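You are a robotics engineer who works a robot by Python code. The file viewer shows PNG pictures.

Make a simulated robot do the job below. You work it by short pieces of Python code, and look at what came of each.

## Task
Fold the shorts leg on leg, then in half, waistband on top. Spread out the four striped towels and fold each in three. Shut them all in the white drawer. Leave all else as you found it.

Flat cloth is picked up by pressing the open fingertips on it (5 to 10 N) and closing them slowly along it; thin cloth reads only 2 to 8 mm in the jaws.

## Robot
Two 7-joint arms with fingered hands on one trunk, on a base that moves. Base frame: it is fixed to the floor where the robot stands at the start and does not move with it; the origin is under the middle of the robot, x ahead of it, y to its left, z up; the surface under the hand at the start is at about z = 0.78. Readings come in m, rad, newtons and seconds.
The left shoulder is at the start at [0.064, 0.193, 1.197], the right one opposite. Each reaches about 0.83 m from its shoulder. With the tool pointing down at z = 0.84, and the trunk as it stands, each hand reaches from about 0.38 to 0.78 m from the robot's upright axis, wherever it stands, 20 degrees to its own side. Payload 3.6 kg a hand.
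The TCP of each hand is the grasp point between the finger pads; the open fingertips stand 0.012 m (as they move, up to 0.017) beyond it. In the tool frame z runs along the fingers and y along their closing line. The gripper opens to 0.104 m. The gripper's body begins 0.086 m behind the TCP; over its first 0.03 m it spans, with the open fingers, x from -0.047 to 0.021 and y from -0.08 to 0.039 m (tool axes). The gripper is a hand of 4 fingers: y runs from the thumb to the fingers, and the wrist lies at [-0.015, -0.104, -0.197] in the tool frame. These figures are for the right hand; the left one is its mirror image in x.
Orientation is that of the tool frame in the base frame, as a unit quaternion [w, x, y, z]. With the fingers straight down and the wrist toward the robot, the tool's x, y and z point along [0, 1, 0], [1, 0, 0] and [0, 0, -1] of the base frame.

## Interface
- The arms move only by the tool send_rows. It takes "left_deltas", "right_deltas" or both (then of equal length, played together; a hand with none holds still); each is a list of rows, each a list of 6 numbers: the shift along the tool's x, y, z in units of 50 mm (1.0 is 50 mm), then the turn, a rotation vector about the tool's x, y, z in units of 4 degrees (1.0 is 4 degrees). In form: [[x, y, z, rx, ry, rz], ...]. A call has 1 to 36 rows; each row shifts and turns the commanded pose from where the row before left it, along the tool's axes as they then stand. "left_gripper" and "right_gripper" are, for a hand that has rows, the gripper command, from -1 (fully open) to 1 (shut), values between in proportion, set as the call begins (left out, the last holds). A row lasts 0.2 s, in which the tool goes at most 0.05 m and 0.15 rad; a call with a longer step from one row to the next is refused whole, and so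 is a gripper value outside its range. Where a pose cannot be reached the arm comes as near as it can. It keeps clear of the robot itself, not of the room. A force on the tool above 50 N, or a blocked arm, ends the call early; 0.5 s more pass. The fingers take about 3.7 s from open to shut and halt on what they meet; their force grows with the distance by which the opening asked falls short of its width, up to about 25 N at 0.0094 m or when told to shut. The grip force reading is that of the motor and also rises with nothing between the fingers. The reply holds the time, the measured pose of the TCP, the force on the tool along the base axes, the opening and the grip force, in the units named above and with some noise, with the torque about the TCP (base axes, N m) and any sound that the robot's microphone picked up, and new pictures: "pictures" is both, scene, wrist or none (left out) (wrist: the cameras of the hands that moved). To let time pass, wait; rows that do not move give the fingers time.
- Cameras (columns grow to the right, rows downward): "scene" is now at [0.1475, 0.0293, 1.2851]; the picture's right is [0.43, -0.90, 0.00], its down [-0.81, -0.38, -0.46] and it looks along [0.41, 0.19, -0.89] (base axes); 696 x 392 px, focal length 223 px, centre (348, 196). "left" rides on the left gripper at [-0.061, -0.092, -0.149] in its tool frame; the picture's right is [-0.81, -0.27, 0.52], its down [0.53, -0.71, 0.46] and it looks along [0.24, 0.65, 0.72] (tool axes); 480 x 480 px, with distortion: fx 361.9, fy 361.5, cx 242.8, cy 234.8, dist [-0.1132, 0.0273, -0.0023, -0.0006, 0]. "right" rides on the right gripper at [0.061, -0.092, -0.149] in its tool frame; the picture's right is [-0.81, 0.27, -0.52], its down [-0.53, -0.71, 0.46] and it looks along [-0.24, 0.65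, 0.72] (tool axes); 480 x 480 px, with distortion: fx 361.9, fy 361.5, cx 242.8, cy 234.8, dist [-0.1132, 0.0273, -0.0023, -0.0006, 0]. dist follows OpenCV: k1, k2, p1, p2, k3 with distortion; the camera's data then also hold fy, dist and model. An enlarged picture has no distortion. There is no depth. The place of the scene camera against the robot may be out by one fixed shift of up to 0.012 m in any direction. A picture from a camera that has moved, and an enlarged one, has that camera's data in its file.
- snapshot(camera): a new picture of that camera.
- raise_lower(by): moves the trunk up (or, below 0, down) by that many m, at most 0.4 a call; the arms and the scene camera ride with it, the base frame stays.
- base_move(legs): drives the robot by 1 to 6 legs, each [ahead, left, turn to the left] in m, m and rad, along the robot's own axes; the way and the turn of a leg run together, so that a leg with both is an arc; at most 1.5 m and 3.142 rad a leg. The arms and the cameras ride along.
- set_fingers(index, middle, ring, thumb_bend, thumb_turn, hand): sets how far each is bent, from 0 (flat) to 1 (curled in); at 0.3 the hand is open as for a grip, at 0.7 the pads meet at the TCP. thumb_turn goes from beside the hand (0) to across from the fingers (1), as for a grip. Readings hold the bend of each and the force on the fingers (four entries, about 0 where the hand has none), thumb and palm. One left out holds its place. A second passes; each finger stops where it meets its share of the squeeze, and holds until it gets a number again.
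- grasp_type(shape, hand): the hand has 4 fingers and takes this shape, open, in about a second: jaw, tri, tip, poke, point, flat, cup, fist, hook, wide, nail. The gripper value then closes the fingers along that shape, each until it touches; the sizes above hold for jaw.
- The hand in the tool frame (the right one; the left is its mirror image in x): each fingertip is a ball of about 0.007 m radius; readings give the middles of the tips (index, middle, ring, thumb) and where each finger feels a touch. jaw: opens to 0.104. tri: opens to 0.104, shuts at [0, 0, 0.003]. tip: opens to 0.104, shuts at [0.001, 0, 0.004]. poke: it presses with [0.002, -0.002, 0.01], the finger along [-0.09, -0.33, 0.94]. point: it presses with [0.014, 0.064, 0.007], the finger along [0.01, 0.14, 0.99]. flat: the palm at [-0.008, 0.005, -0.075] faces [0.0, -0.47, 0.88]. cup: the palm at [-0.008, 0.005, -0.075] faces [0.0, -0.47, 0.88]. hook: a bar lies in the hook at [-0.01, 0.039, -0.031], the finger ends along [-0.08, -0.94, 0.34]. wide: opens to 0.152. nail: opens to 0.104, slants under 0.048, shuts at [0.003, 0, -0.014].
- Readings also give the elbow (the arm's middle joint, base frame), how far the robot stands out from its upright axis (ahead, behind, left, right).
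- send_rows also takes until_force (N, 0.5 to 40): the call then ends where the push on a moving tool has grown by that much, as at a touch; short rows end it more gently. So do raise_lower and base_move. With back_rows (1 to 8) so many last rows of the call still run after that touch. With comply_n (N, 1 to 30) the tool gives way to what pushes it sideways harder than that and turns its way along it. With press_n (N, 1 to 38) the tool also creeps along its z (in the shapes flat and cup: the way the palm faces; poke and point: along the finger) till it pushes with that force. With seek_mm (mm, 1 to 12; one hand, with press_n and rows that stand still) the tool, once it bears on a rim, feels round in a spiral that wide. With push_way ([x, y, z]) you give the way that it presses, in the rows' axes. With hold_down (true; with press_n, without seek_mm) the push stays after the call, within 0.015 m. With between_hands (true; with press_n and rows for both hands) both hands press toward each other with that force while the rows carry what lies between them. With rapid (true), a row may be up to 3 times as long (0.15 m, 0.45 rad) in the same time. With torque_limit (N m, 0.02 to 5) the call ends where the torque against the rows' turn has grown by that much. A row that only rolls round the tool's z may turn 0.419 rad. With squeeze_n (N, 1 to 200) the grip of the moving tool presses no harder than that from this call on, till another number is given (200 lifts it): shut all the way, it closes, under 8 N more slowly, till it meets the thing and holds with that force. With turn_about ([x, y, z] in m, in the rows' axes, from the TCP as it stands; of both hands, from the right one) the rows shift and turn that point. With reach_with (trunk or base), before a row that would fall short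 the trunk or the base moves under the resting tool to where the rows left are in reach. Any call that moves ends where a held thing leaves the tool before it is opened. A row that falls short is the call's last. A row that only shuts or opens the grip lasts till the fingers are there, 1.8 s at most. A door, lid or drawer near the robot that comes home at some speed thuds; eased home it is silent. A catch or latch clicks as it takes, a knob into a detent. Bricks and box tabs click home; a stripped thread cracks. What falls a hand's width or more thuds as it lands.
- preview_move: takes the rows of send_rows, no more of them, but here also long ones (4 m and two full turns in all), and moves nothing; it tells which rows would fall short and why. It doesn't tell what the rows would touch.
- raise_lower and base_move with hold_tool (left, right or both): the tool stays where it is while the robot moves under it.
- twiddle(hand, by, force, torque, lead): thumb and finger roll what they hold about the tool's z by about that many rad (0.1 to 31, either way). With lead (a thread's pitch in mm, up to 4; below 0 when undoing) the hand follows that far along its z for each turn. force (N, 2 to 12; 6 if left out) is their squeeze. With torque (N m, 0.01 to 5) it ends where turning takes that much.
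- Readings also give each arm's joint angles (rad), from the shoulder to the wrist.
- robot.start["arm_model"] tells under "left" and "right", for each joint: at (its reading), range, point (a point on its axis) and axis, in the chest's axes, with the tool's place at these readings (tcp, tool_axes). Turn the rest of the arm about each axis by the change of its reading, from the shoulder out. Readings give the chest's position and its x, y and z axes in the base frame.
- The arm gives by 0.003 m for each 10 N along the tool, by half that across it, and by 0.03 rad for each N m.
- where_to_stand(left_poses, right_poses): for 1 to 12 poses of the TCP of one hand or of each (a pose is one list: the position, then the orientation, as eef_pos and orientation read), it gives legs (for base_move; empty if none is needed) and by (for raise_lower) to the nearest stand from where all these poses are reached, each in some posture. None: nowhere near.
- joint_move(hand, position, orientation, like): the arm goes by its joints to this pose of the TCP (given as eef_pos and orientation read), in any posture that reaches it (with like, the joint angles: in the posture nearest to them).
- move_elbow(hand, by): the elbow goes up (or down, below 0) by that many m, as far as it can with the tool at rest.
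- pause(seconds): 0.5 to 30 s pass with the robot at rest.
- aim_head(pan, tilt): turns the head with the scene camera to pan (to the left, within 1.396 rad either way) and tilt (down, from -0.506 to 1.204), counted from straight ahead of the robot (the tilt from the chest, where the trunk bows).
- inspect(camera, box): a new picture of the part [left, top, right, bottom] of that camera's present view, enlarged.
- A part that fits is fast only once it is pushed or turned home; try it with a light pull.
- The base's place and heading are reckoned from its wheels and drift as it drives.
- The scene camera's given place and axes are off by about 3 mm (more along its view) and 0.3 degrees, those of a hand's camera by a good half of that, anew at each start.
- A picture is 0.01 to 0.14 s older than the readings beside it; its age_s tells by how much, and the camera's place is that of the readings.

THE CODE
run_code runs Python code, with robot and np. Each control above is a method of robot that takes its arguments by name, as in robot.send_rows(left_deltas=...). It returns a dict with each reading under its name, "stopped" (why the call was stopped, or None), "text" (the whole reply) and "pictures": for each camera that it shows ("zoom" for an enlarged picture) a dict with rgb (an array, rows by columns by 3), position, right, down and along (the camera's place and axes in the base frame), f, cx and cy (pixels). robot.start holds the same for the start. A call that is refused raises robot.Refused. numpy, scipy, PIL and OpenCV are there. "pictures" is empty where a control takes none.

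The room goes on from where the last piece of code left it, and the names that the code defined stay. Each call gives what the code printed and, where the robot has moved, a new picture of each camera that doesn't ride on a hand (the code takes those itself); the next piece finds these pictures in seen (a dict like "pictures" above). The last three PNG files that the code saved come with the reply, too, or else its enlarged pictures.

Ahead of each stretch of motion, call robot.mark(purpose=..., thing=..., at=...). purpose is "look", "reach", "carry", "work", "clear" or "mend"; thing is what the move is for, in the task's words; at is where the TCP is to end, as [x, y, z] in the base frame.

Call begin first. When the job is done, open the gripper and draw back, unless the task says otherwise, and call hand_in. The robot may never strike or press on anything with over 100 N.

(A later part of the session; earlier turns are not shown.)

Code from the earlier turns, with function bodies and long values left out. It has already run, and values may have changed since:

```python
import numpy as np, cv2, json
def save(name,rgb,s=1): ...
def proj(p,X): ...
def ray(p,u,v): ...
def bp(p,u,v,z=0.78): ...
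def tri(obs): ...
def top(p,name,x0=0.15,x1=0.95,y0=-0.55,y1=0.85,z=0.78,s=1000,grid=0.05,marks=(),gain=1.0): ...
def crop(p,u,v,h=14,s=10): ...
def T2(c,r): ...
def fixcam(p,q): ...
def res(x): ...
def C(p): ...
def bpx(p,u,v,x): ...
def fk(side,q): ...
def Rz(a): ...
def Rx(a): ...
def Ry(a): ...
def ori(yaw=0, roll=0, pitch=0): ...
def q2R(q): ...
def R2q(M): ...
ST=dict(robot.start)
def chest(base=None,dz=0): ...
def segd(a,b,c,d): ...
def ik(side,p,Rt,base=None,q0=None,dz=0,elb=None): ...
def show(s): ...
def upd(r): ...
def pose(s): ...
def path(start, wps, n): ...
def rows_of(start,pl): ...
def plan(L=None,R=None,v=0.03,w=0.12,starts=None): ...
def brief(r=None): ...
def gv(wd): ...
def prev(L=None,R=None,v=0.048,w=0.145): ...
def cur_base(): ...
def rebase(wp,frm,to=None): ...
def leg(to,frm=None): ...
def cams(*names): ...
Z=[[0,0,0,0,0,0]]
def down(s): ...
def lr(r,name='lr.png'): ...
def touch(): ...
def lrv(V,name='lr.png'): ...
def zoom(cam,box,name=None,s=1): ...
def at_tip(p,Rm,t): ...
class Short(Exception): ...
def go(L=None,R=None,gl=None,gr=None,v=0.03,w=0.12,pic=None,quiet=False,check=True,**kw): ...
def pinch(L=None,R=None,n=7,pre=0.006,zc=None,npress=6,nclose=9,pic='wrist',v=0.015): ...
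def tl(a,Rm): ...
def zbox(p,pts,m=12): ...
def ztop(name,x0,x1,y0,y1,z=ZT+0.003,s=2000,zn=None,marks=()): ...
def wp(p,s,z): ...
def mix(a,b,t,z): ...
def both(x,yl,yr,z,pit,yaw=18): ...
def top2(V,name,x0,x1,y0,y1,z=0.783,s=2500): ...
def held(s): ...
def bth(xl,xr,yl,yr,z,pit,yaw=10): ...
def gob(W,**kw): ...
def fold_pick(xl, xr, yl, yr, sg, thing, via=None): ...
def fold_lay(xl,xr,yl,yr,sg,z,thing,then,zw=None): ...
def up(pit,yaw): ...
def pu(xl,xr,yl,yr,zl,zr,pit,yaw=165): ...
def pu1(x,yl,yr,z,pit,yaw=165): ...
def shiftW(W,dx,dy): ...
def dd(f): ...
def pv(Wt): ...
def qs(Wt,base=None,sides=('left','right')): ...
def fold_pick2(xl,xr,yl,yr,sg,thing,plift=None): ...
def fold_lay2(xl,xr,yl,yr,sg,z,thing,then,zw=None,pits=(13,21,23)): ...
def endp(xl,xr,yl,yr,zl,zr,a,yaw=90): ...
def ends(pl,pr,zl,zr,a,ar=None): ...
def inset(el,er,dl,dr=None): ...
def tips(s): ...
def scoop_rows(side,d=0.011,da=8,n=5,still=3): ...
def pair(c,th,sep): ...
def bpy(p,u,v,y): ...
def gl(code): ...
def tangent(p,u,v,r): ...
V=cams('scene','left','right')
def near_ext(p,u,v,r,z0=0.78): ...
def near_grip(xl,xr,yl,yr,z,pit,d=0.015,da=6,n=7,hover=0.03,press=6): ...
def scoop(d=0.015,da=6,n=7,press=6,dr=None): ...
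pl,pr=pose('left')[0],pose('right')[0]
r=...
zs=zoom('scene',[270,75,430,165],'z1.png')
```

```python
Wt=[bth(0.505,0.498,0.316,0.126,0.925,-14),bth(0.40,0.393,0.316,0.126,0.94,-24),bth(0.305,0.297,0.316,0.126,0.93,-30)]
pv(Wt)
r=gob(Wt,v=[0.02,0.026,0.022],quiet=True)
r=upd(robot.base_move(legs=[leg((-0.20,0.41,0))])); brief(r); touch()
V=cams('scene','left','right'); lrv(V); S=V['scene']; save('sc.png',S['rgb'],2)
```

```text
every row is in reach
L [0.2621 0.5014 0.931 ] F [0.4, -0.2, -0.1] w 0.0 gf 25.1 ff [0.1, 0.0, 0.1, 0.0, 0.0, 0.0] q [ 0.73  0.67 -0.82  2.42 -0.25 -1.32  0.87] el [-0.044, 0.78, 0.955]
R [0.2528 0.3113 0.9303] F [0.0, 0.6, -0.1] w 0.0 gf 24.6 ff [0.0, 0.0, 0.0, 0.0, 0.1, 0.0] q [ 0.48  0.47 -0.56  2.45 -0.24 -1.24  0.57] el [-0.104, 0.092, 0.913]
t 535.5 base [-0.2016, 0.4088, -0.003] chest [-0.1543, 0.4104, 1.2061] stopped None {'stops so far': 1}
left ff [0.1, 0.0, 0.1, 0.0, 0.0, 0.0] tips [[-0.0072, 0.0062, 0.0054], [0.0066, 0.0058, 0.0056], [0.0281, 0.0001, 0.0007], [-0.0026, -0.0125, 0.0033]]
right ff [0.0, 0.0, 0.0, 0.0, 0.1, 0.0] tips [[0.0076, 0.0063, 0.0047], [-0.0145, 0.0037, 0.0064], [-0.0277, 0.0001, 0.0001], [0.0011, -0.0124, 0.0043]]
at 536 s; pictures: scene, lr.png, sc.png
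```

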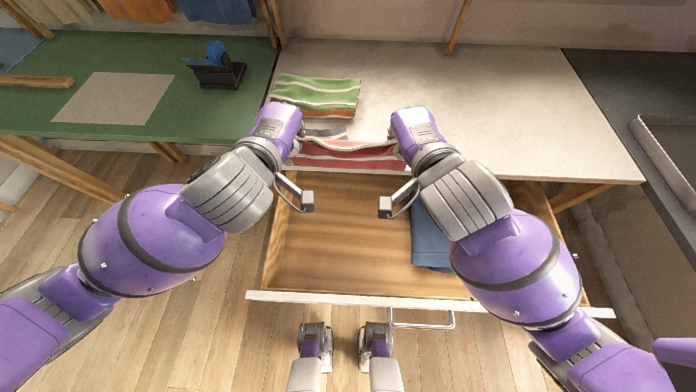

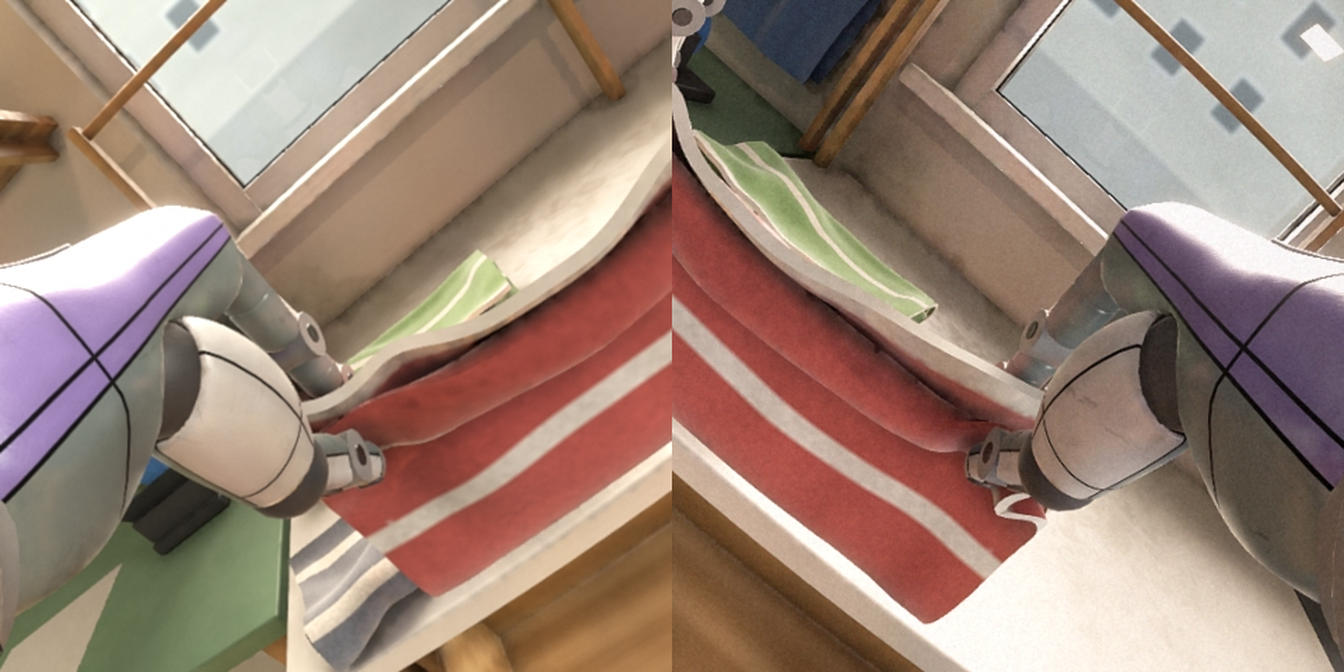

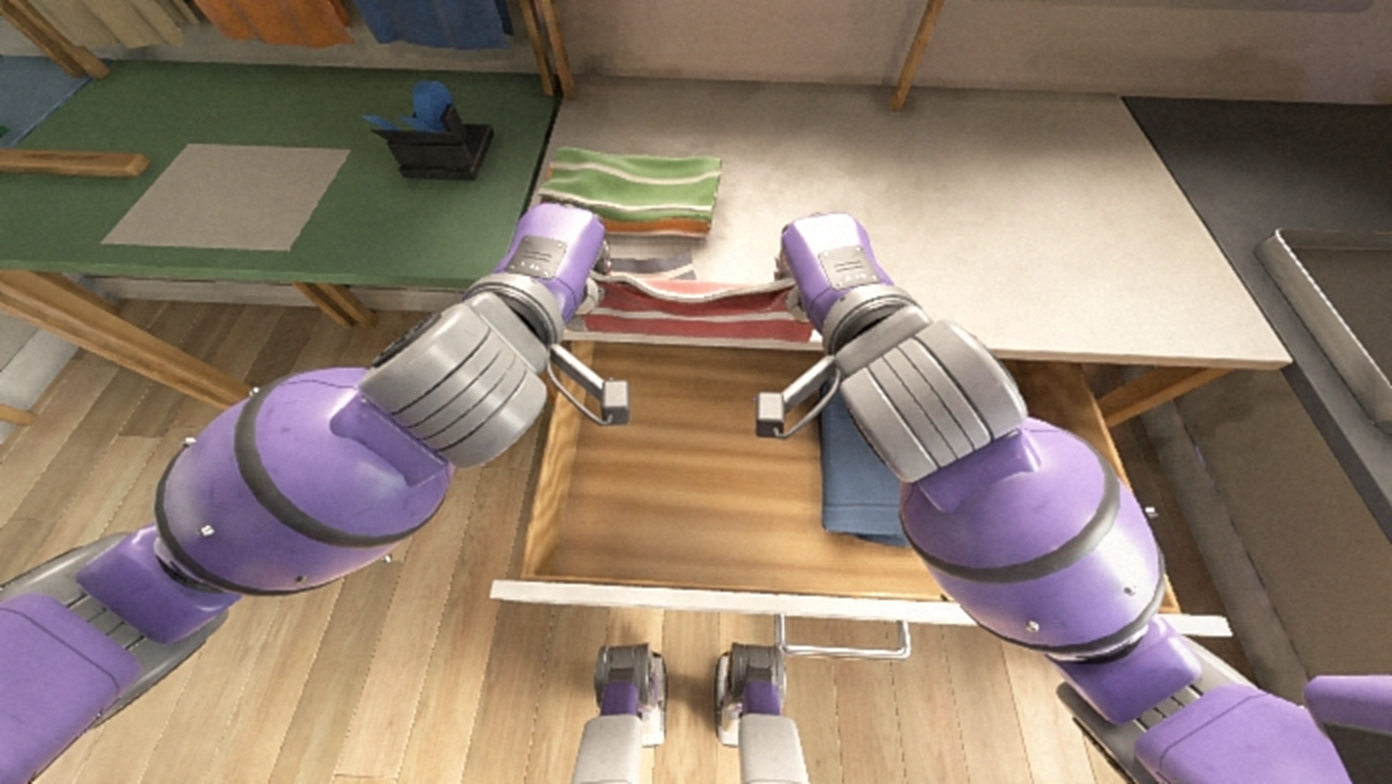

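```python
print('BL',tri([(V['left'],435/1.4,597/1.4),(S,590/2,331/2)]),'BR',tri([(V['right'],(928-672)/1.4,623/1.4),(S,810/2,341/2)]))
print('left wall floor',np.round([bp(S,u/2,v/2,0.632) for u,v in [(557,572),(592,350)]],3).tolist(),'top',np.round([bp(S,u/2,v/2,0.725) for u,v in [(536,572),(572,345)]],3).tolist())
print('front inner',np.round([bp(S,u/2,v/2,0.725) for u,v in [(545,573),(800,588)]],3).tolist(),'shorts',np.round([bp(S,u/2,v/2,0.655) for u,v in [(822,527),(822,400)]],3).tolist())
print('table edge',np.round([bp(S,u/2,v/2,0.78) for u,v in [(570,333),(820,343)]],3).tolist())
yl,yr=0.492,0.302
Wd=[bth(0.25,0.241,yl+0.003,yr+0.003,0.85,-18),bth(0.246,0.237,yl,yr,0.775,-14),bth(0.185,0.176,yl+0.002,yr+0.002,0.712,-14),bth(0.13,0.121,yl+0.005,yr+0.005,0.662,-12),bth(0.085,0.076,yl+0.007,yr+0.007,0.66,8)]
pv(Wd); qs(Wd)
```

```text
BL (array([0.2593, 0.5264, 0.843 ]), [0.0001, 0.0001]) BR (array([0.2608, 0.2662, 0.8199]), [0.0013, 0.0013])
left wall floor [[0.019, 0.589, 0.632], [0.368, 0.577, 0.632]] top [[0.011, 0.587, 0.725], [0.317, 0.582, 0.725]]
front inner [[0.009, 0.577, 0.725], [-0.009, 0.288, 0.725]] shorts [[0.07, 0.234, 0.655], [0.261, 0.207, 0.655]]
table edge [[0.3, 0.57, 0.78], [0.283, 0.24, 0.78]]
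every row is in reach
l [0.25  0.495 0.85 ] [ 0.38  0.26 -0.45  2.27 -0.17 -1.2   0.37] err 0.000
l [0.246 0.492 0.775] [ 0.33  0.26 -0.46  2.07 -0.19 -1.04  0.42] err 0.000
l [0.185 0.494 0.712] [ 0.11  0.26 -0.47  2.01 -0.36 -0.8   0.52] err 0.000
l [0.13  0.497 0.662] [-0.03  0.24 -0.45  1.92 -0.49 -0.63  0.6 ] err 0.000
l [0.085 0.499 0.66 ] [ 0.06  0.33 -0.51  2.03 -0.13 -1.06  0.49] err 0.000
r [0.241 0.305 0.85 ] [ 0.34  0.32 -0.41  2.31 -0.12 -1.18  0.37] err 0.000
r [0.237 0.302 0.775] [ 0.29  0.32 -0.42  2.11 -0.13 -1.01  0.4 ] err 0.000
r [0.176 0.304 0.712] [ 0.07  0.3  -0.42  2.04 -0.3  -0.76  0.48] err 0.000
r [0.121 0.307 0.662] [-0.07  0.26 -0.4   1.95 -0.44 -0.59  0.55] err 0.000
r [0.076 0.309 0.66 ] [ 0.02  0.35 -0.48  2.05 -0.11 -1.04  0.46] err 0.000
at 536 s; pictures: scene
```

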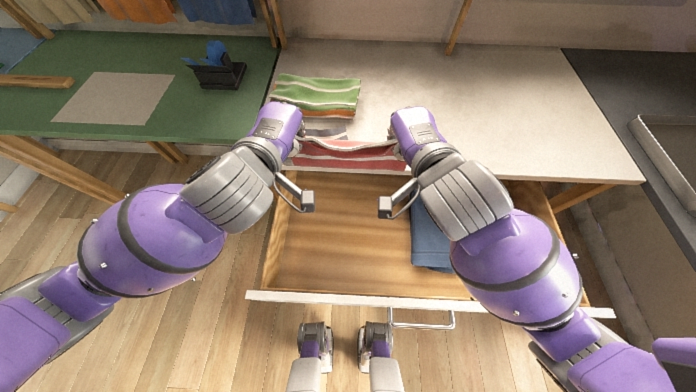

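```python
def lay_in(x0,yl,yr,zf,hang,thing,then,dxr=-0.009,zw=None,ztop_=0.85,extra=0.01):
    P_=lambda x,z,p,k=0: bth(x,x+dxr,yl+k,yr+k,z,p)
    zt=zf+hang+0.012; ze=zf+0.025; xe=x0-(zt-ze)-extra
    gob([P_(x0+0.004,ztop_,-18,0.002),P_(x0,zt,-14),P_((x0+xe)/2-0.002,(zt+ze)/2,-14,0.002),P_(xe,ze,-12,0.004)],v=[0.024,0.018,0.015,0.011],quiet=True)
    brief(ST_last[0]) if False else None
    print('down',np.round(pose('left')[0],3),ST['left_wrist_force'],ST['right_wrist_force'])
    robot.mark(purpose='clear',thing=thing+', let go',at=list(then[-1][1][0]))
    zw=zw or zf+0.035
    return gob([P_(xe-0.012,ze+0.003,-9,0.004),P_(xe-0.042,zw,2,0.005),P_(xe-0.04,zw+0.05,0,0.005)]+then,gl=gv(0.04),gr=gv(0.04),v=[0.002,0.008,0.018]+[0.028]*len(then),pic='both')
then=[bth(0.17,0.165,0.51,0.32,0.80,-20)]
r=lay_in(0.246,0.495,0.305,0.632,0.112,'red striped towel',then)
lr(r)
zs=zoom('scene',[250,165,450,305],'z1.png')
```

```text
down [0.136 0.5   0.657] [0.8, -0.7, 0.1] [0.5, 1.0, 0.2]
L [0.1707 0.5094 0.8005] F [0.2, 0.3, 0.2] w 0.0408 gf 0.0 ff [0.1, 0.0, 0.0, 0.0, 0.0, 0.0] q [ 0.39  0.74 -0.91  2.33 -0.49 -1.14  1.06] el [-0.131, 0.796, 0.95]
R [0.1654 0.3201 0.7997] F [-0.4, 0.0, 0.0] w 0.0404 gf 0.0 ff [0.0, 0.0, 0.0, 0.0, 0.0, 0.0] q [ 0.11  0.46 -0.6   2.33 -0.46 -0.99  0.69] el [-0.209, 0.094, 0.919]
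t 545.2 base [-0.2017, 0.4091, -0.003] chest [-0.1546, 0.4112, 1.2062] stopped None {"left joints allow a turn about the tool's z of": [5.411, -1.396], "right joints allow a turn about the tool's z of": [0.524, -5.411], 'stops so far': 1}
at 545 s; pictures: scene, lr.png, z1.png
```

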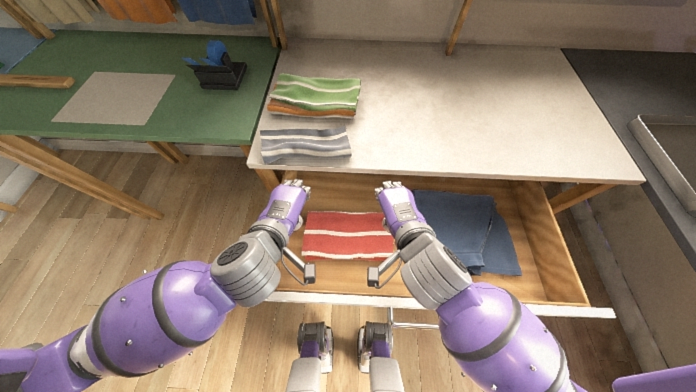

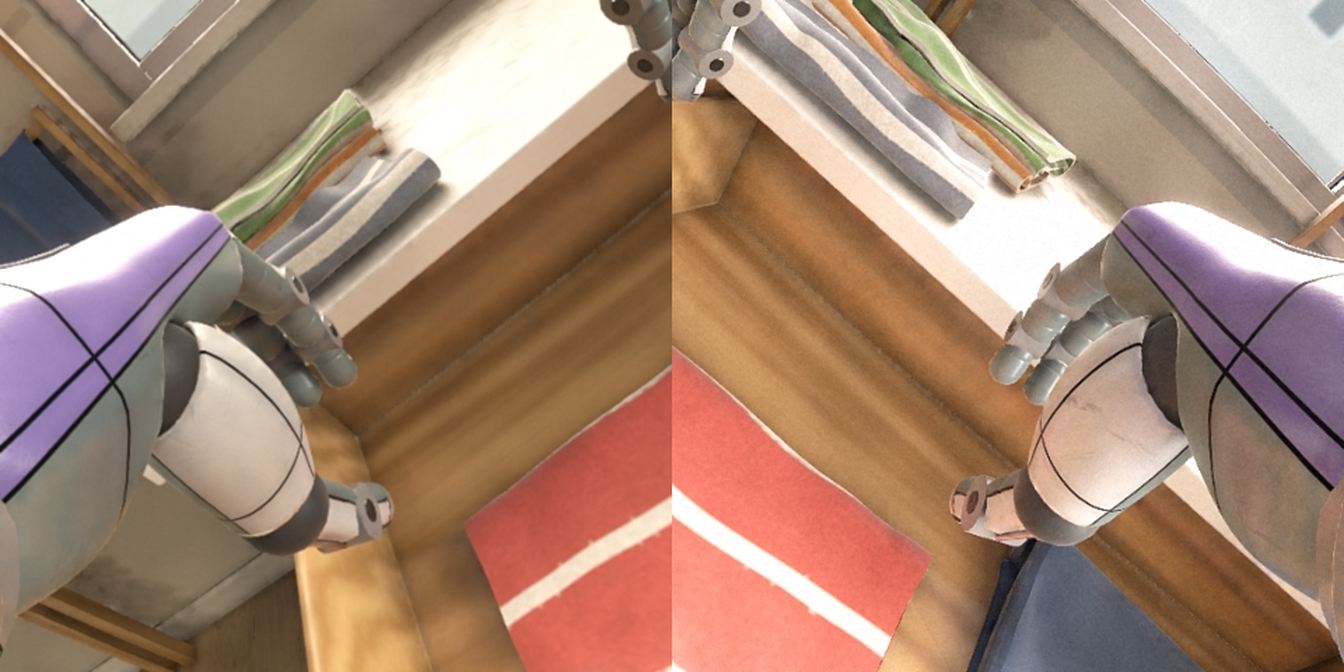

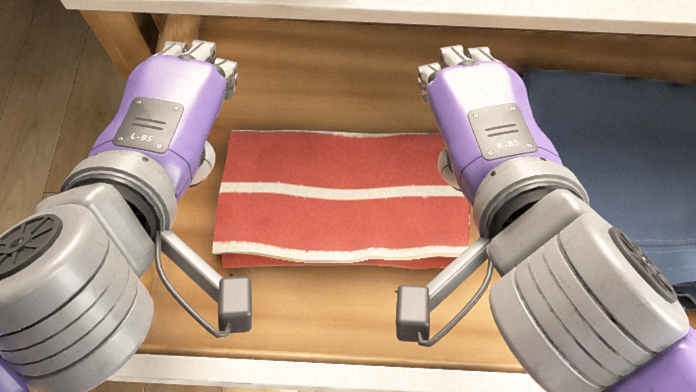

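```python
print('red',np.round([bp(zs,u,v,0.648) for u,v in [(232,130),(440,134),(213,258),(468,259)]],3).tolist())
z1=zoom('scene',[250,65,380,175],'z1.png')
z2=zoom('right',[160,60,310,170],'z2.png')
ztop('t.png',0.28,0.68,0.33,0.72,z=0.805,s=2200)
```

```text
red [[0.227, 0.522, 0.648], [0.221, 0.297, 0.648], [0.091, 0.531, 0.648], [0.088, 0.28, 0.648]]
at 545 s; pictures: z1.png, z2.png, t.png
```

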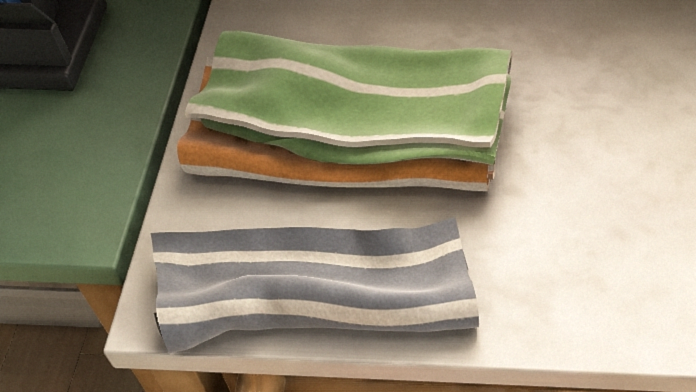

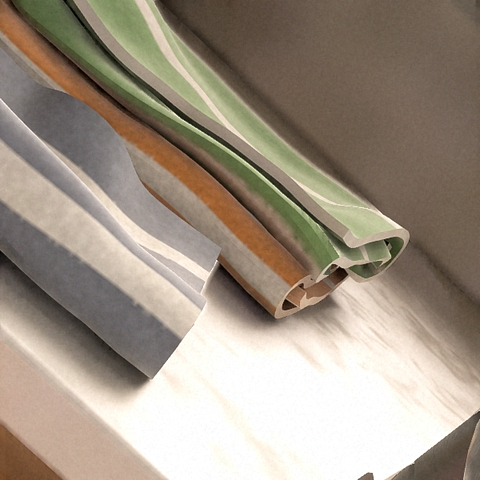

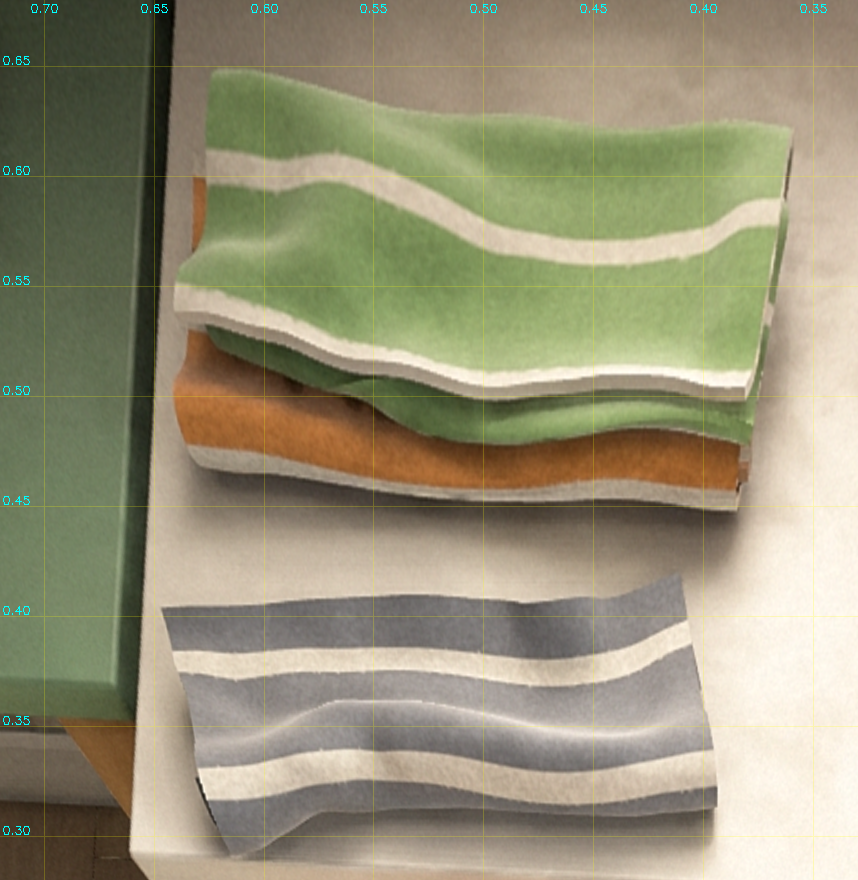

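```python
robot.mark(purpose='reach',thing='green striped towel, folded, by its near edge',at=[0.50,0.41,0.82])
r=upd(robot.base_move(legs=[leg((-0.158,0.46,0))])); print(cur_base())
Wt=[bth(0.28,0.27,0.575,0.385,0.875,-30),bth(0.40,0.38,0.59,0.405,0.895,-15),bth(0.505,0.475,0.595,0.412,0.875,-6)]
r=gob(Wt,gl=gv(0.046),gr=gv(0.046),v=0.03)
V=cams('scene','left','right'); lrv(V)
zl=zoom('left',[180,220,440,440],'z1.png'); zr=zoom('right',[60,220,320,440],'z2.png')
```

```text
(-0.1575, 0.4641, np.float64(-0.057295779513082325))
L [0.5049 0.595  0.8753] F [0.3, 0.9, 0.3] w 0.0452 gf 0.1 ff [0.0, 0.0, 0.1, 0.0, 0.0, 0.0] q [ 1.29  0.45 -0.79  1.4   0.52 -1.11  0.46] el [0.138, 0.772, 1.02]
R [0.4746 0.4122 0.8752] F [0.2, 0.2, 0.4] w 0.0452 gf 0.0 ff [0.1, 0.0, 0.0, 0.1, 0.0, 0.1] q [ 1.16  0.22 -0.66  1.49  0.25 -1.28  0.48] el [0.128, 0.219, 0.981]
t 549.7 base [-0.1574, 0.4644, -0.001] chest [-0.1103, 0.4618, 1.2067] stopped None {"left joints allow a turn about the tool's z of": [1.222, -1.745], "right joints allow a turn about the tool's z of": [1.745, -1.571], 'stops so far': 1}
at 550 s; pictures: scene, lr.png, z1.png, z2.png
```

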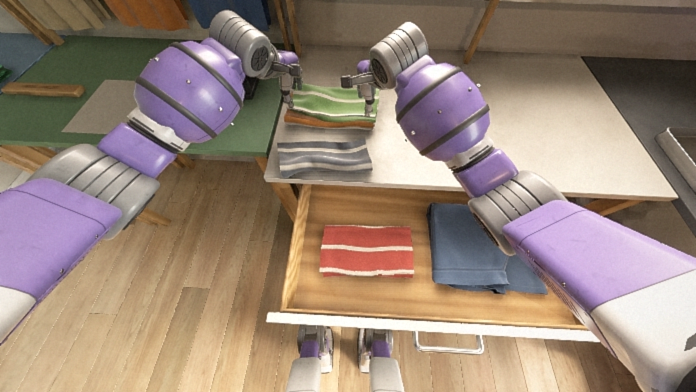

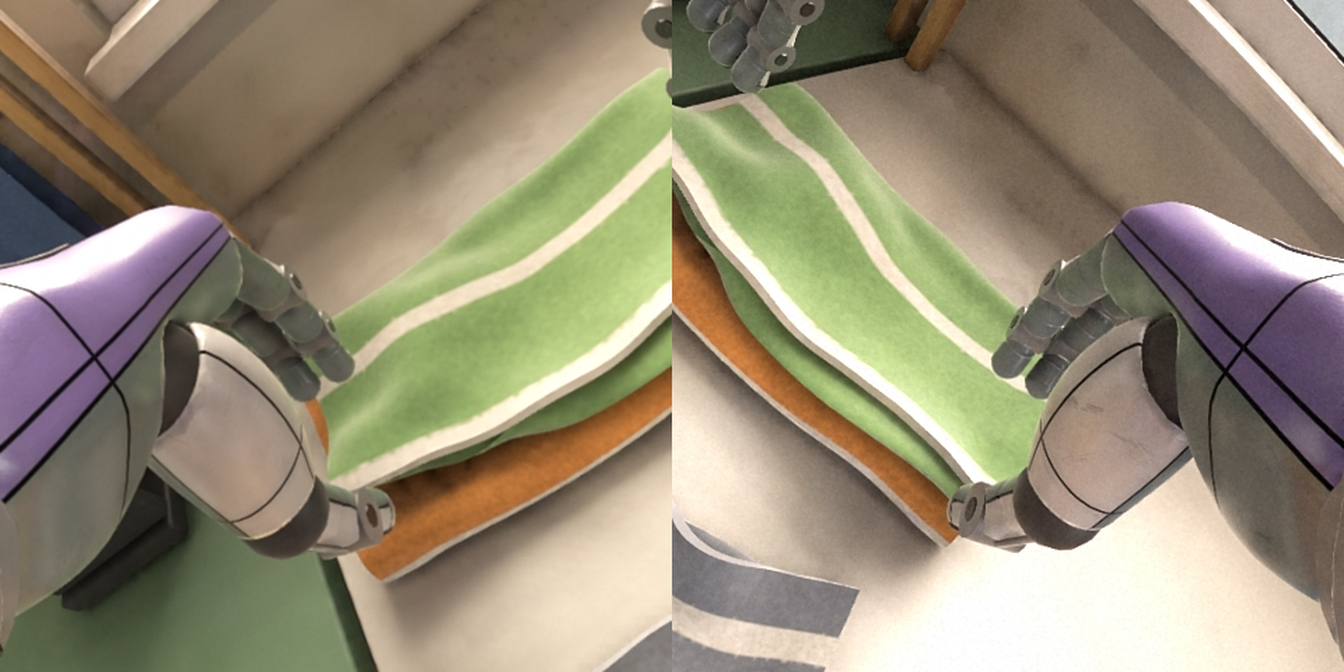

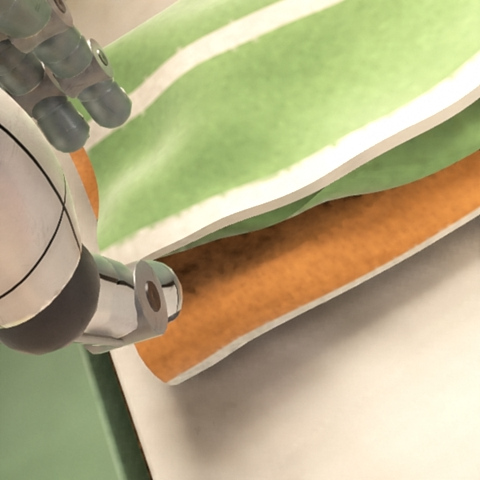

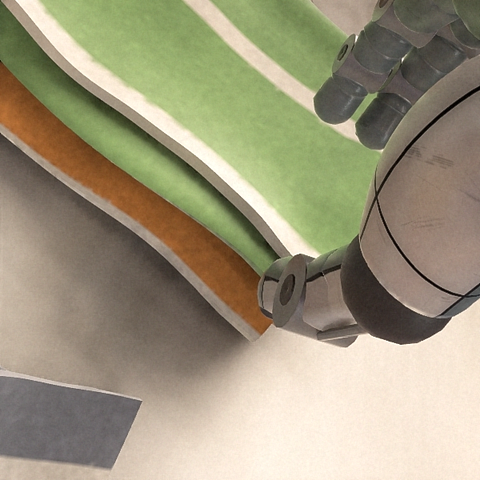

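```python
def dense(pts,n=25):
    pts=np.array(pts,float); t=np.linspace(0,len(pts)-1,n*len(pts)); i=np.arange(len(pts))
    return np.c_[np.interp(t,i,pts[:,0]),np.interp(t,i,pts[:,1])]
def match(pa,ptsa,pb,ptsb):
    D=dense(ptsb); out=[]
    for u_,v_ in ptsa:
        best=None
        for z_ in np.arange(0.785,0.85,0.0005):
            X=bp(pa,u_,v_,z_); q=np.ravel(proj(pb,X)); e=np.min(np.hypot(*(D-q).T))
            if best is None or e<best[0]: best=(e,X)
        out.append(np.round([*best[1],best[0]],3).tolist())
    return out
hem_low=[(352,246),(310,215),(270,190),(230,160),(195,130),(160,90),(120,50),(90,20),(72,0)]
fold_low=[(325,265),(305,243),(275,212),(240,185),(200,152),(160,120),(110,76),(60,32),(25,0)]
print('hem R',*match(zr,[(275,250),(235,200),(190,160),(140,128),(80,80),(30,25)],z2,hem_low),sep='\n  ')
print('hem L',*match(zl,[(160,262),(220,230),(290,198),(350,172)],z2,hem_low),sep='\n  ')
print('fold R',*match(zr,[(262,272),(225,240),(180,205),(130,172),(80,135),(30,85)],z2,fold_low),sep='\n  ')
print('fold L',*match(zl,[(180,250),(250,230),(310,205),(380,192)],z2,fold_low),sep='\n  ')
print('orange stripe R',*match(zr,[(255,335),(200,290),(150,235),(80,185)],z2,[(280,282),(240,240),(200,200),(150,160),(130,145)]),sep='\n  ')
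print('orange near',near_ext(zr,215,310,0.014),near_ext(zr,150,248,0.014),near_ext(zl,230,353,0.012),near_ext(zl,300,313,0.012))
```

```text
hem R
  [0.482, 0.402, 0.818, 0.822]
  [0.491, 0.424, 0.813, 0.456]
  [0.493, 0.446, 0.811, 0.583]
  [0.489, 0.467, 0.813, 0.459]
  [0.488, 0.494, 0.815, 0.869]
  [0.493, 0.52, 0.815, 0.511]
hem L
  [0.534, 0.624, 0.785, 216.868]
  [0.525, 0.594, 0.789, 152.487]
  [0.512, 0.563, 0.798, 89.736]
  [0.501, 0.54, 0.807, 42.983]
fold R
  [0.475, 0.401, 0.812, 0.16]
  [0.477, 0.419, 0.811, 0.602]
  [0.477, 0.439, 0.81, 0.463]
  [0.476, 0.46, 0.808, 0.841]
  [0.476, 0.481, 0.808, 0.914]
  [0.48, 0.506, 0.806, 0.467]
fold L
  [0.532, 0.613, 0.785, 152.537]
  [0.519, 0.584, 0.785, 93.856]
  [0.507, 0.559, 0.793, 42.976]
  [0.49, 0.538, 0.803, 3.662]
orange stripe R
  [0.463, 0.388, 0.797, 6.31]
  [0.463, 0.414, 0.798, 0.523]
  [0.468, 0.44, 0.797, 0.301]
  [0.468, 0.47, 0.794, 7.929]
orange near (0.464, 0.403) (0.4675, 0.436) (0.4842, 0.615) (0.4805, 0.586)
at 550 s; pictures: none, as the robot has not moved
```

```python
zs=zoom('scene',[275,80,385,135],'z1.png')
print('hem L',*match(zl,[(160,262),(190,246),(220,230),(290,198),(350,172)],z1,[(187,115),(215,119),(250,127),(290,137),(350,146)]),sep='\n  ')
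print('fold L',*match(zl,[(180,250),(215,241),(250,230),(310,205),(380,192)],z1,[(203,127),(230,138),(270,146),(300,157),(340,163)]),sep='\n  ')
print('stripe L',*match(zl,[(130,112),(170,65),(240,27)],z1,[(215,63),(250,64),(280,65),(320,76),(360,88)]),sep='\n  ')
print('stripe R',*match(zr,[(340,128),(300,97),(250,55)],z1,[(400,91),(440,93),(470,88),(505,79)]),sep='\n  ')
print('hem R chk',*match(zr,[(275,250),(235,200),(190,160)],z1,[(400,143),(440,144),(470,146),(492,148)]),sep='\n  ')
```

```text
hem L
  [0.51, 0.611, 0.823, 0.106]
  [0.508, 0.599, 0.821, 0.381]
  [0.507, 0.588, 0.819, 0.147]
  [0.502, 0.562, 0.816, 0.169]
  [0.496, 0.541, 0.815, 0.159]
fold L
  [0.528, 0.612, 0.791, 0.233]
  [0.521, 0.597, 0.792, 0.464]
  [0.513, 0.582, 0.796, 0.403]
  [0.507, 0.559, 0.794, 0.327]
  [0.493, 0.537, 0.797, 0.506]
stripe L
  [0.571, 0.591, 0.827, 0.341]
  [0.598, 0.568, 0.807, 0.069]
  [0.597, 0.531, 0.796, 0.142]
stripe R
  [0.545, 0.405, 0.823, 0.095]
  [0.552, 0.425, 0.814, 0.174]
  [0.547, 0.454, 0.819, 0.498]
hem R chk
  [0.48, 0.403, 0.822, 0.18]
  [0.49, 0.424, 0.814, 0.228]
  [0.492, 0.446, 0.813, 0.563]
at 550 s; pictures: z1.png
```

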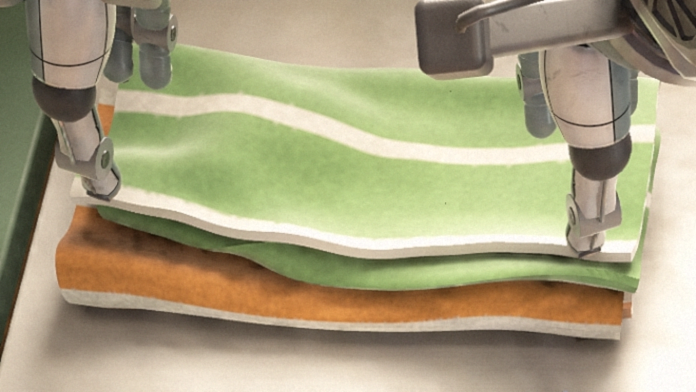

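```python
def b2(xl,xr,yl,yr,zl,zr,pl_,pr_,yaw=10):
    return ((np.array([xl,yl,zl]),tl(pl_,ori(-yaw))),(np.array([xr,yr,zr]),tl(pr_,ori(yaw))))
robot.mark(purpose='reach',thing='orange and green striped towels, stacked, by their near edge',at=[0.489,0.416,0.806])
r=gob([b2(0.508,0.486,0.595,0.416,0.842,0.838,-19,-15),b2(0.51,0.488,0.595,0.416,0.815,0.811,-21,-17)],gl=gv(0.074),gr=gv(0.063),v=[0.008,0.008],quiet=True)
r=upd(robot.send_rows(left_deltas=Z*5,right_deltas=Z*5,press_n=6,pictures='wrist')); brief(r); touch(); lr(r)
print(tips('left').tolist()); print(tips('right').tolist())
```

```text
L [0.5131 0.5947 0.8094] F [-0.6, 0.8, 6.1] w 0.0748 gf 0.0 ff [0.0, 0.0, 0.0, 0.0, 5.5, 0.0] q [ 1.07  0.43 -0.77  1.36  0.13 -0.72  0.63] el [0.096, 0.765, 0.973]
R [0.4906 0.4158 0.8047] F [-1.3, -0.2, 3.6] w 0.0632 gf 0.0 ff [0.0, 0.0, 0.0, 0.0, 1.9, 0.0] q [ 1.02  0.2  -0.7   1.36 -0.01 -0.9   0.58] el [0.095, 0.226, 0.95]
t 553.5 base [-0.1573, 0.4644, -0.001] chest [-0.111, 0.4616, 1.2068] stopped None {'left_mean force': [-0.23, 0.59, 2.79], 'left_touch': [None, None, None, [-0.004, -0.0509, 0.0108]], 'right_mean force': [-0.74, -0.19, 1.81], 'right_touch': [None, None, None, [0.0041, -0.0447, 0.0118]], "left joints allow a turn about the tool's z of": [0.524, -1.92], "right joints allow a turn about the tool's z of": [1.571, -1.571], 'stops so far': 1}
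left ff [0.0, 0.0, 0.0, 0.0, 5.5, 0.0] tips [[-0.0056, 0.045, 0.0037], [0.0096, 0.0443, 0.0037], [0.0288, 0.0446, -0.0004], [0.0, -0.0452, 0.0029]]
right ff [0.0, 0.0, 0.0, 0.0, 1.9, 0.0] tips [[0.0054, 0.0395, 0.0045], [-0.011, 0.0382, 0.0044], [-0.0271, 0.039, 0.0], [0.0002, -0.04, 0.0031]]
[[0.5549, 0.5814, 0.8214], [0.5567, 0.5965, 0.8221], [0.5586, 0.6153, 0.8273], [0.4726, 0.6026, 0.7908]]
[[0.5282, 0.4279, 0.8116], [0.5297, 0.4116, 0.8122], [0.5318, 0.3958, 0.8175], [0.4539, 0.4091, 0.7901]]
at 553 s; pictures: scene, lr.png
```

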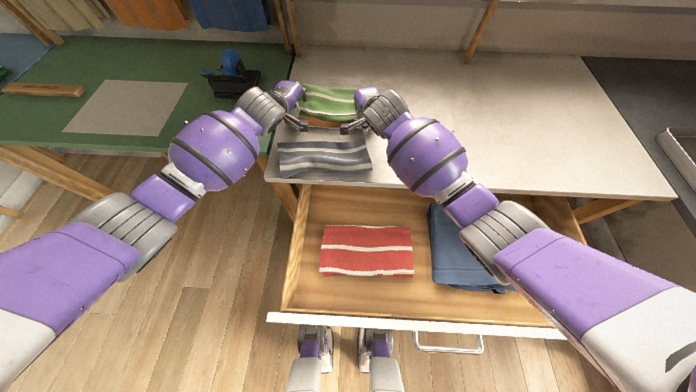

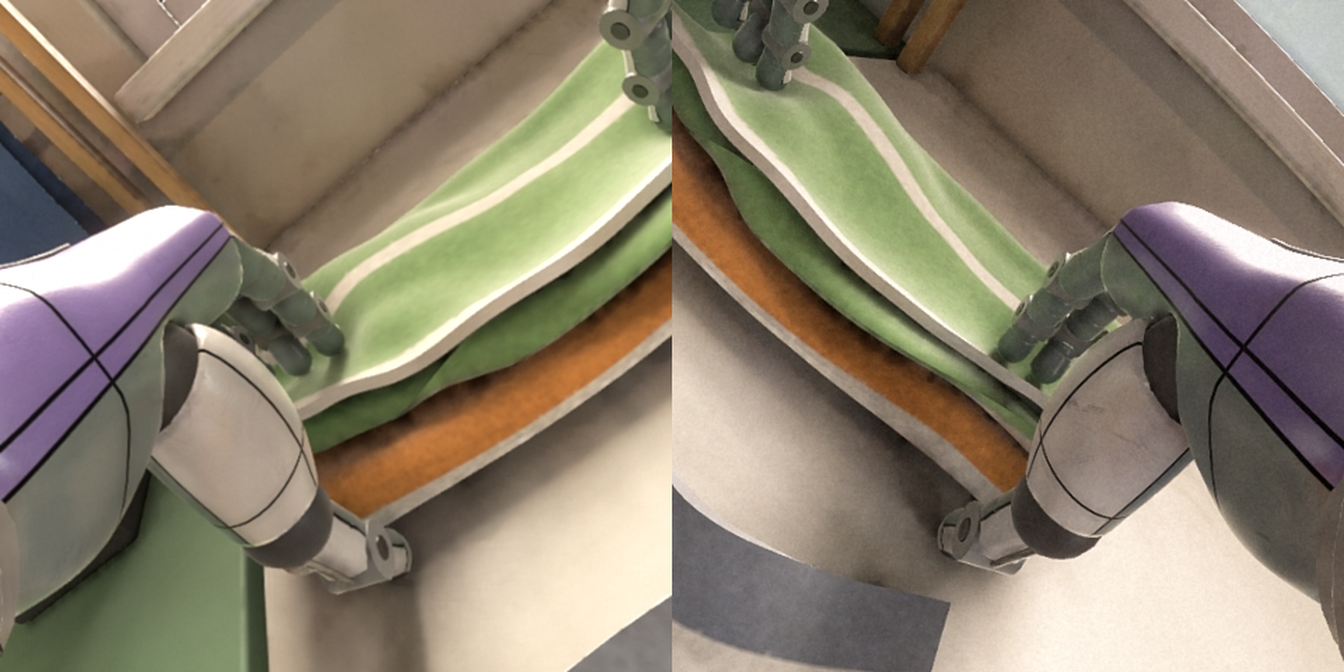

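```python
robot.mark(purpose='carry',thing='orange and green striped towels, stacked, into the drawer',at=[0.14,0.31,0.69])
r=upd(robot.send_rows(left_deltas=scoop_rows('left',0.025,13,10,4),right_deltas=scoop_rows('right',0.02,11,8,6),left_gripper=1,right_gripper=1,press_n=5,pictures='wrist')); brief(r); touch()
lr(r,'a.png')
zs=zoom('scene',[275,70,385,135],'z1.png')
```

```text
L [0.5369 0.5895 0.811 ] F [1.2, -0.5, 3.6] w 0.008 gf 16.0 ff [0.1, 0.0, 0.1, 0.0, 0.0, 0.1] q [ 0.96  0.32 -0.62  1.26 -0.22 -0.43  0.76] el [0.078, 0.737, 0.948]
R [0.5112 0.4205 0.8066] F [0.5, 1.2, 6.0] w 0.0104 gf 20.7 ff [0.0, 0.0, 0.0, 0.1, 0.1, 0.1] q [ 0.96  0.16 -0.66  1.31 -0.25 -0.65  0.71] el [0.08, 0.235, 0.938]
t 556.8 base [-0.1573, 0.4644, -0.001] chest [-0.1107, 0.4617, 1.2067] stopped None {'left_mean force': [0.51, 0.31, 4.06], 'right_mean force': [1.63, 0.52, 5.76], "left joints allow a turn about the tool's z of": [1.745, -2.094], "right joints allow a turn about the tool's z of": [1.745, -0.698], 'stops so far': 1}
left ff [0.1, 0.0, 0.1, 0.0, 0.0, 0.1] tips [[-0.0062, 0.0086, 0.0044], [0.0114, 0.0067, 0.0051], [0.0283, 0.0021, 0.0017], [0.0002, -0.0237, 0.0033]]
right ff [0.0, 0.0, 0.0, 0.1, 0.1, 0.1] tips [[0.0046, 0.0091, 0.0037], [-0.0119, 0.0084, 0.004], [-0.0289, 0.0049, 0.0011], [-0.0006, -0.0203, 0.0036]]
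at 558 s; pictures: scene, a.png, z1.png
```

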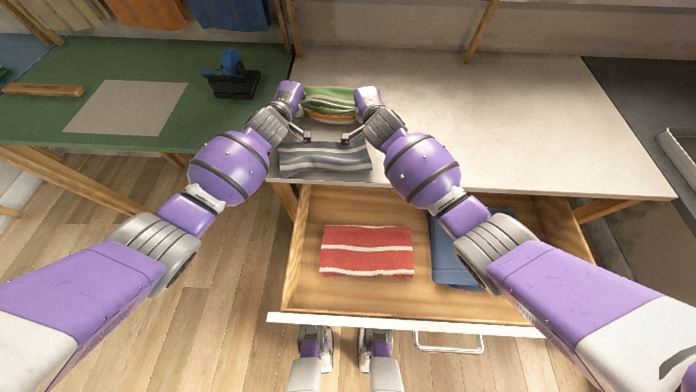

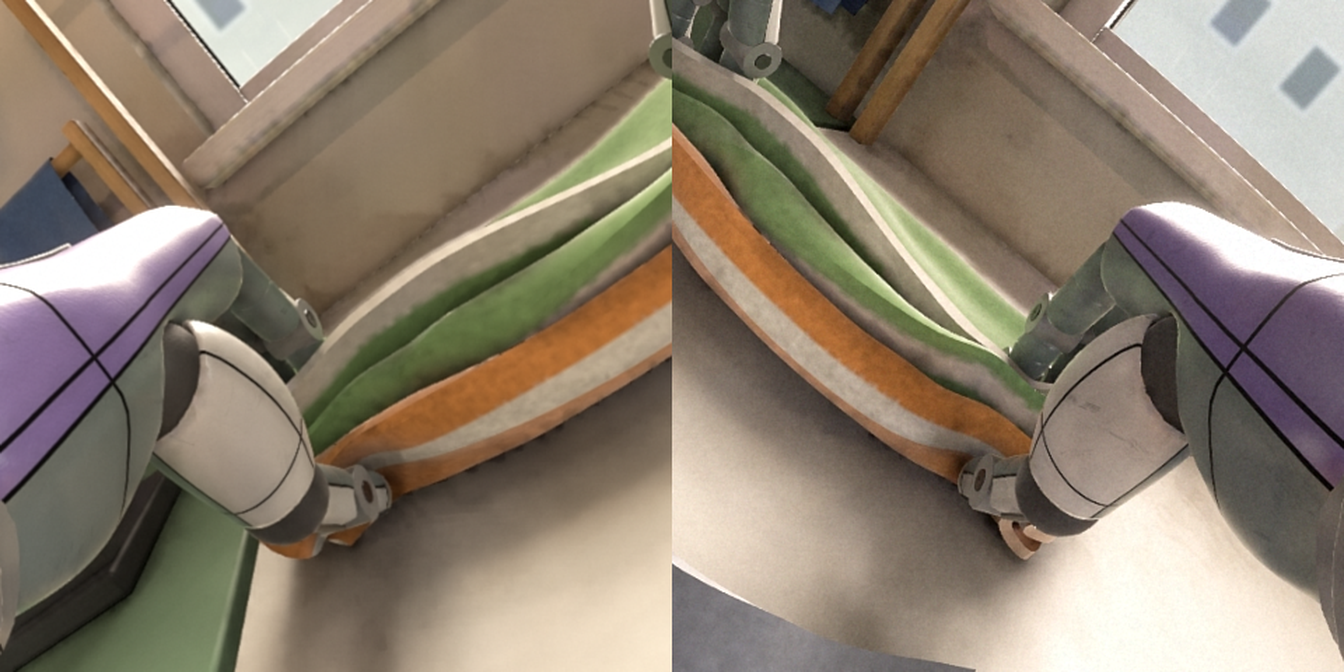

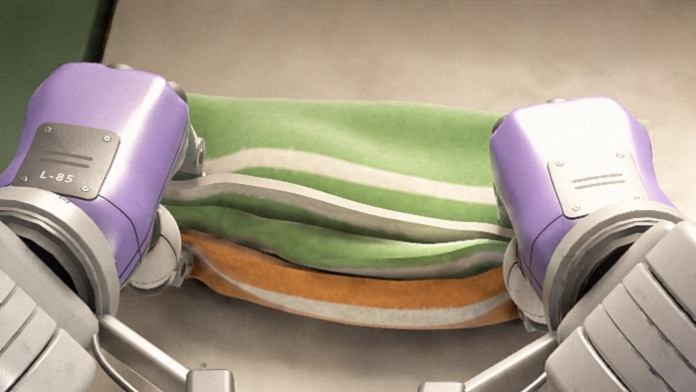

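```python
zr=zoom('right',[170,200,300,330],'z2.png'); zl=zoom('left',[170,210,300,340],'z1.png')
r=upd(robot.pause(seconds=0.5)) if False else None
print(tips('right').tolist(),tips('left').tolist())
```

```text
[[0.5201, 0.4267, 0.8075], [0.5223, 0.4103, 0.8076], [0.5206, 0.3929, 0.8092], [0.4955, 0.4167, 0.7938]] [[0.5454, 0.5819, 0.8119], [0.5469, 0.5995, 0.8112], [0.5438, 0.6171, 0.8123], [0.5195, 0.5932, 0.795]]
at 559 s; pictures: z2.png, z1.png
```

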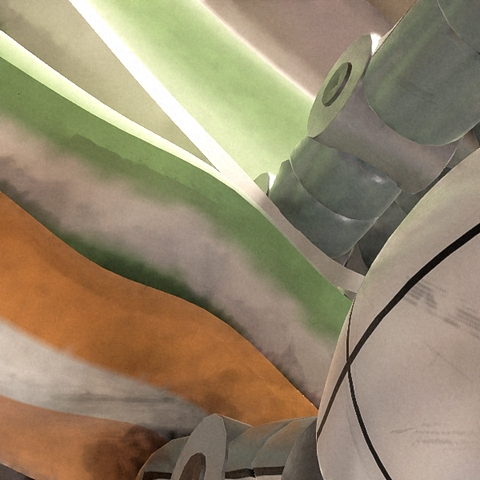

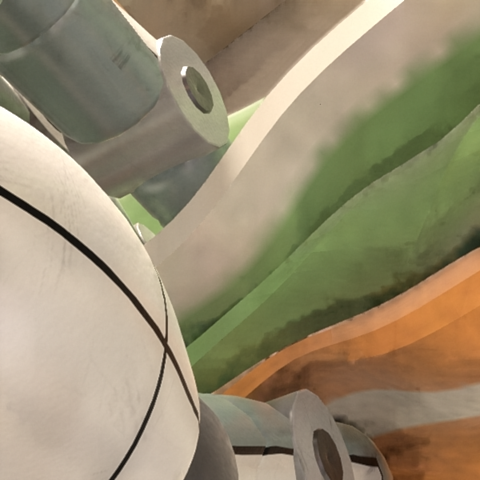

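```python
pl,pr=pose('left')[0],pose('right')[0]
r=gob([b2(pl[0]+0.002,pr[0]+0.002,pl[1]+0.001,pr[1]-0.001,0.83,0.826,-32,-27),b2(pl[0]+0.008,pr[0]+0.016,pl[1]+0.003,pr[1]-0.003,0.875,0.873,-25,-22)],v=[0.007,0.012],pic='both'); touch(); lr(r)
zs=zoom('scene',[275,60,385,135],'z1.png')
```

```text
L [0.545  0.5924 0.8728] F [0.5, -2.1, -0.8] w 0.0 gf 25.3 ff [0.1, 0.1, 0.1, 0.0, 0.0, 0.0] q [ 1.16  0.41 -0.74  1.38  0.16 -0.77  0.57] el [0.116, 0.762, 0.99]
R [0.5272 0.4179 0.8694] F [0.2, 2.5, -0.3] w 0.0024 gf 24.7 ff [0.0, 0.1, 0.1, 0.0, 0.0, 0.0] q [ 1.12  0.17 -0.66  1.37  0.   -0.93  0.53] el [0.119, 0.233, 0.969]
t 561.4 base [-0.1573, 0.4644, -0.001] chest [-0.1099, 0.4617, 1.2067] stopped None {"left joints allow a turn about the tool's z of": [1.571, -1.92], "right joints allow a turn about the tool's z of": [1.571, -1.571], 'stops so far': 1}
left ff [0.1, 0.1, 0.1, 0.0, 0.0, 0.0] tips [[-0.0054, 0.0059, 0.0055], [0.0138, 0.0047, 0.0051], [0.0283, 0.0021, 0.0017], [-0.001, -0.0183, 0.0046]]
right ff [0.0, 0.1, 0.1, 0.0, 0.0, 0.0] tips [[0.0038, 0.0097, 0.0041], [-0.0109, 0.0068, 0.004], [-0.0285, 0.0028, 0.0009], [0.0014, -0.0159, 0.0041]]
at 562 s; pictures: scene, lr.png, z1.png
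```

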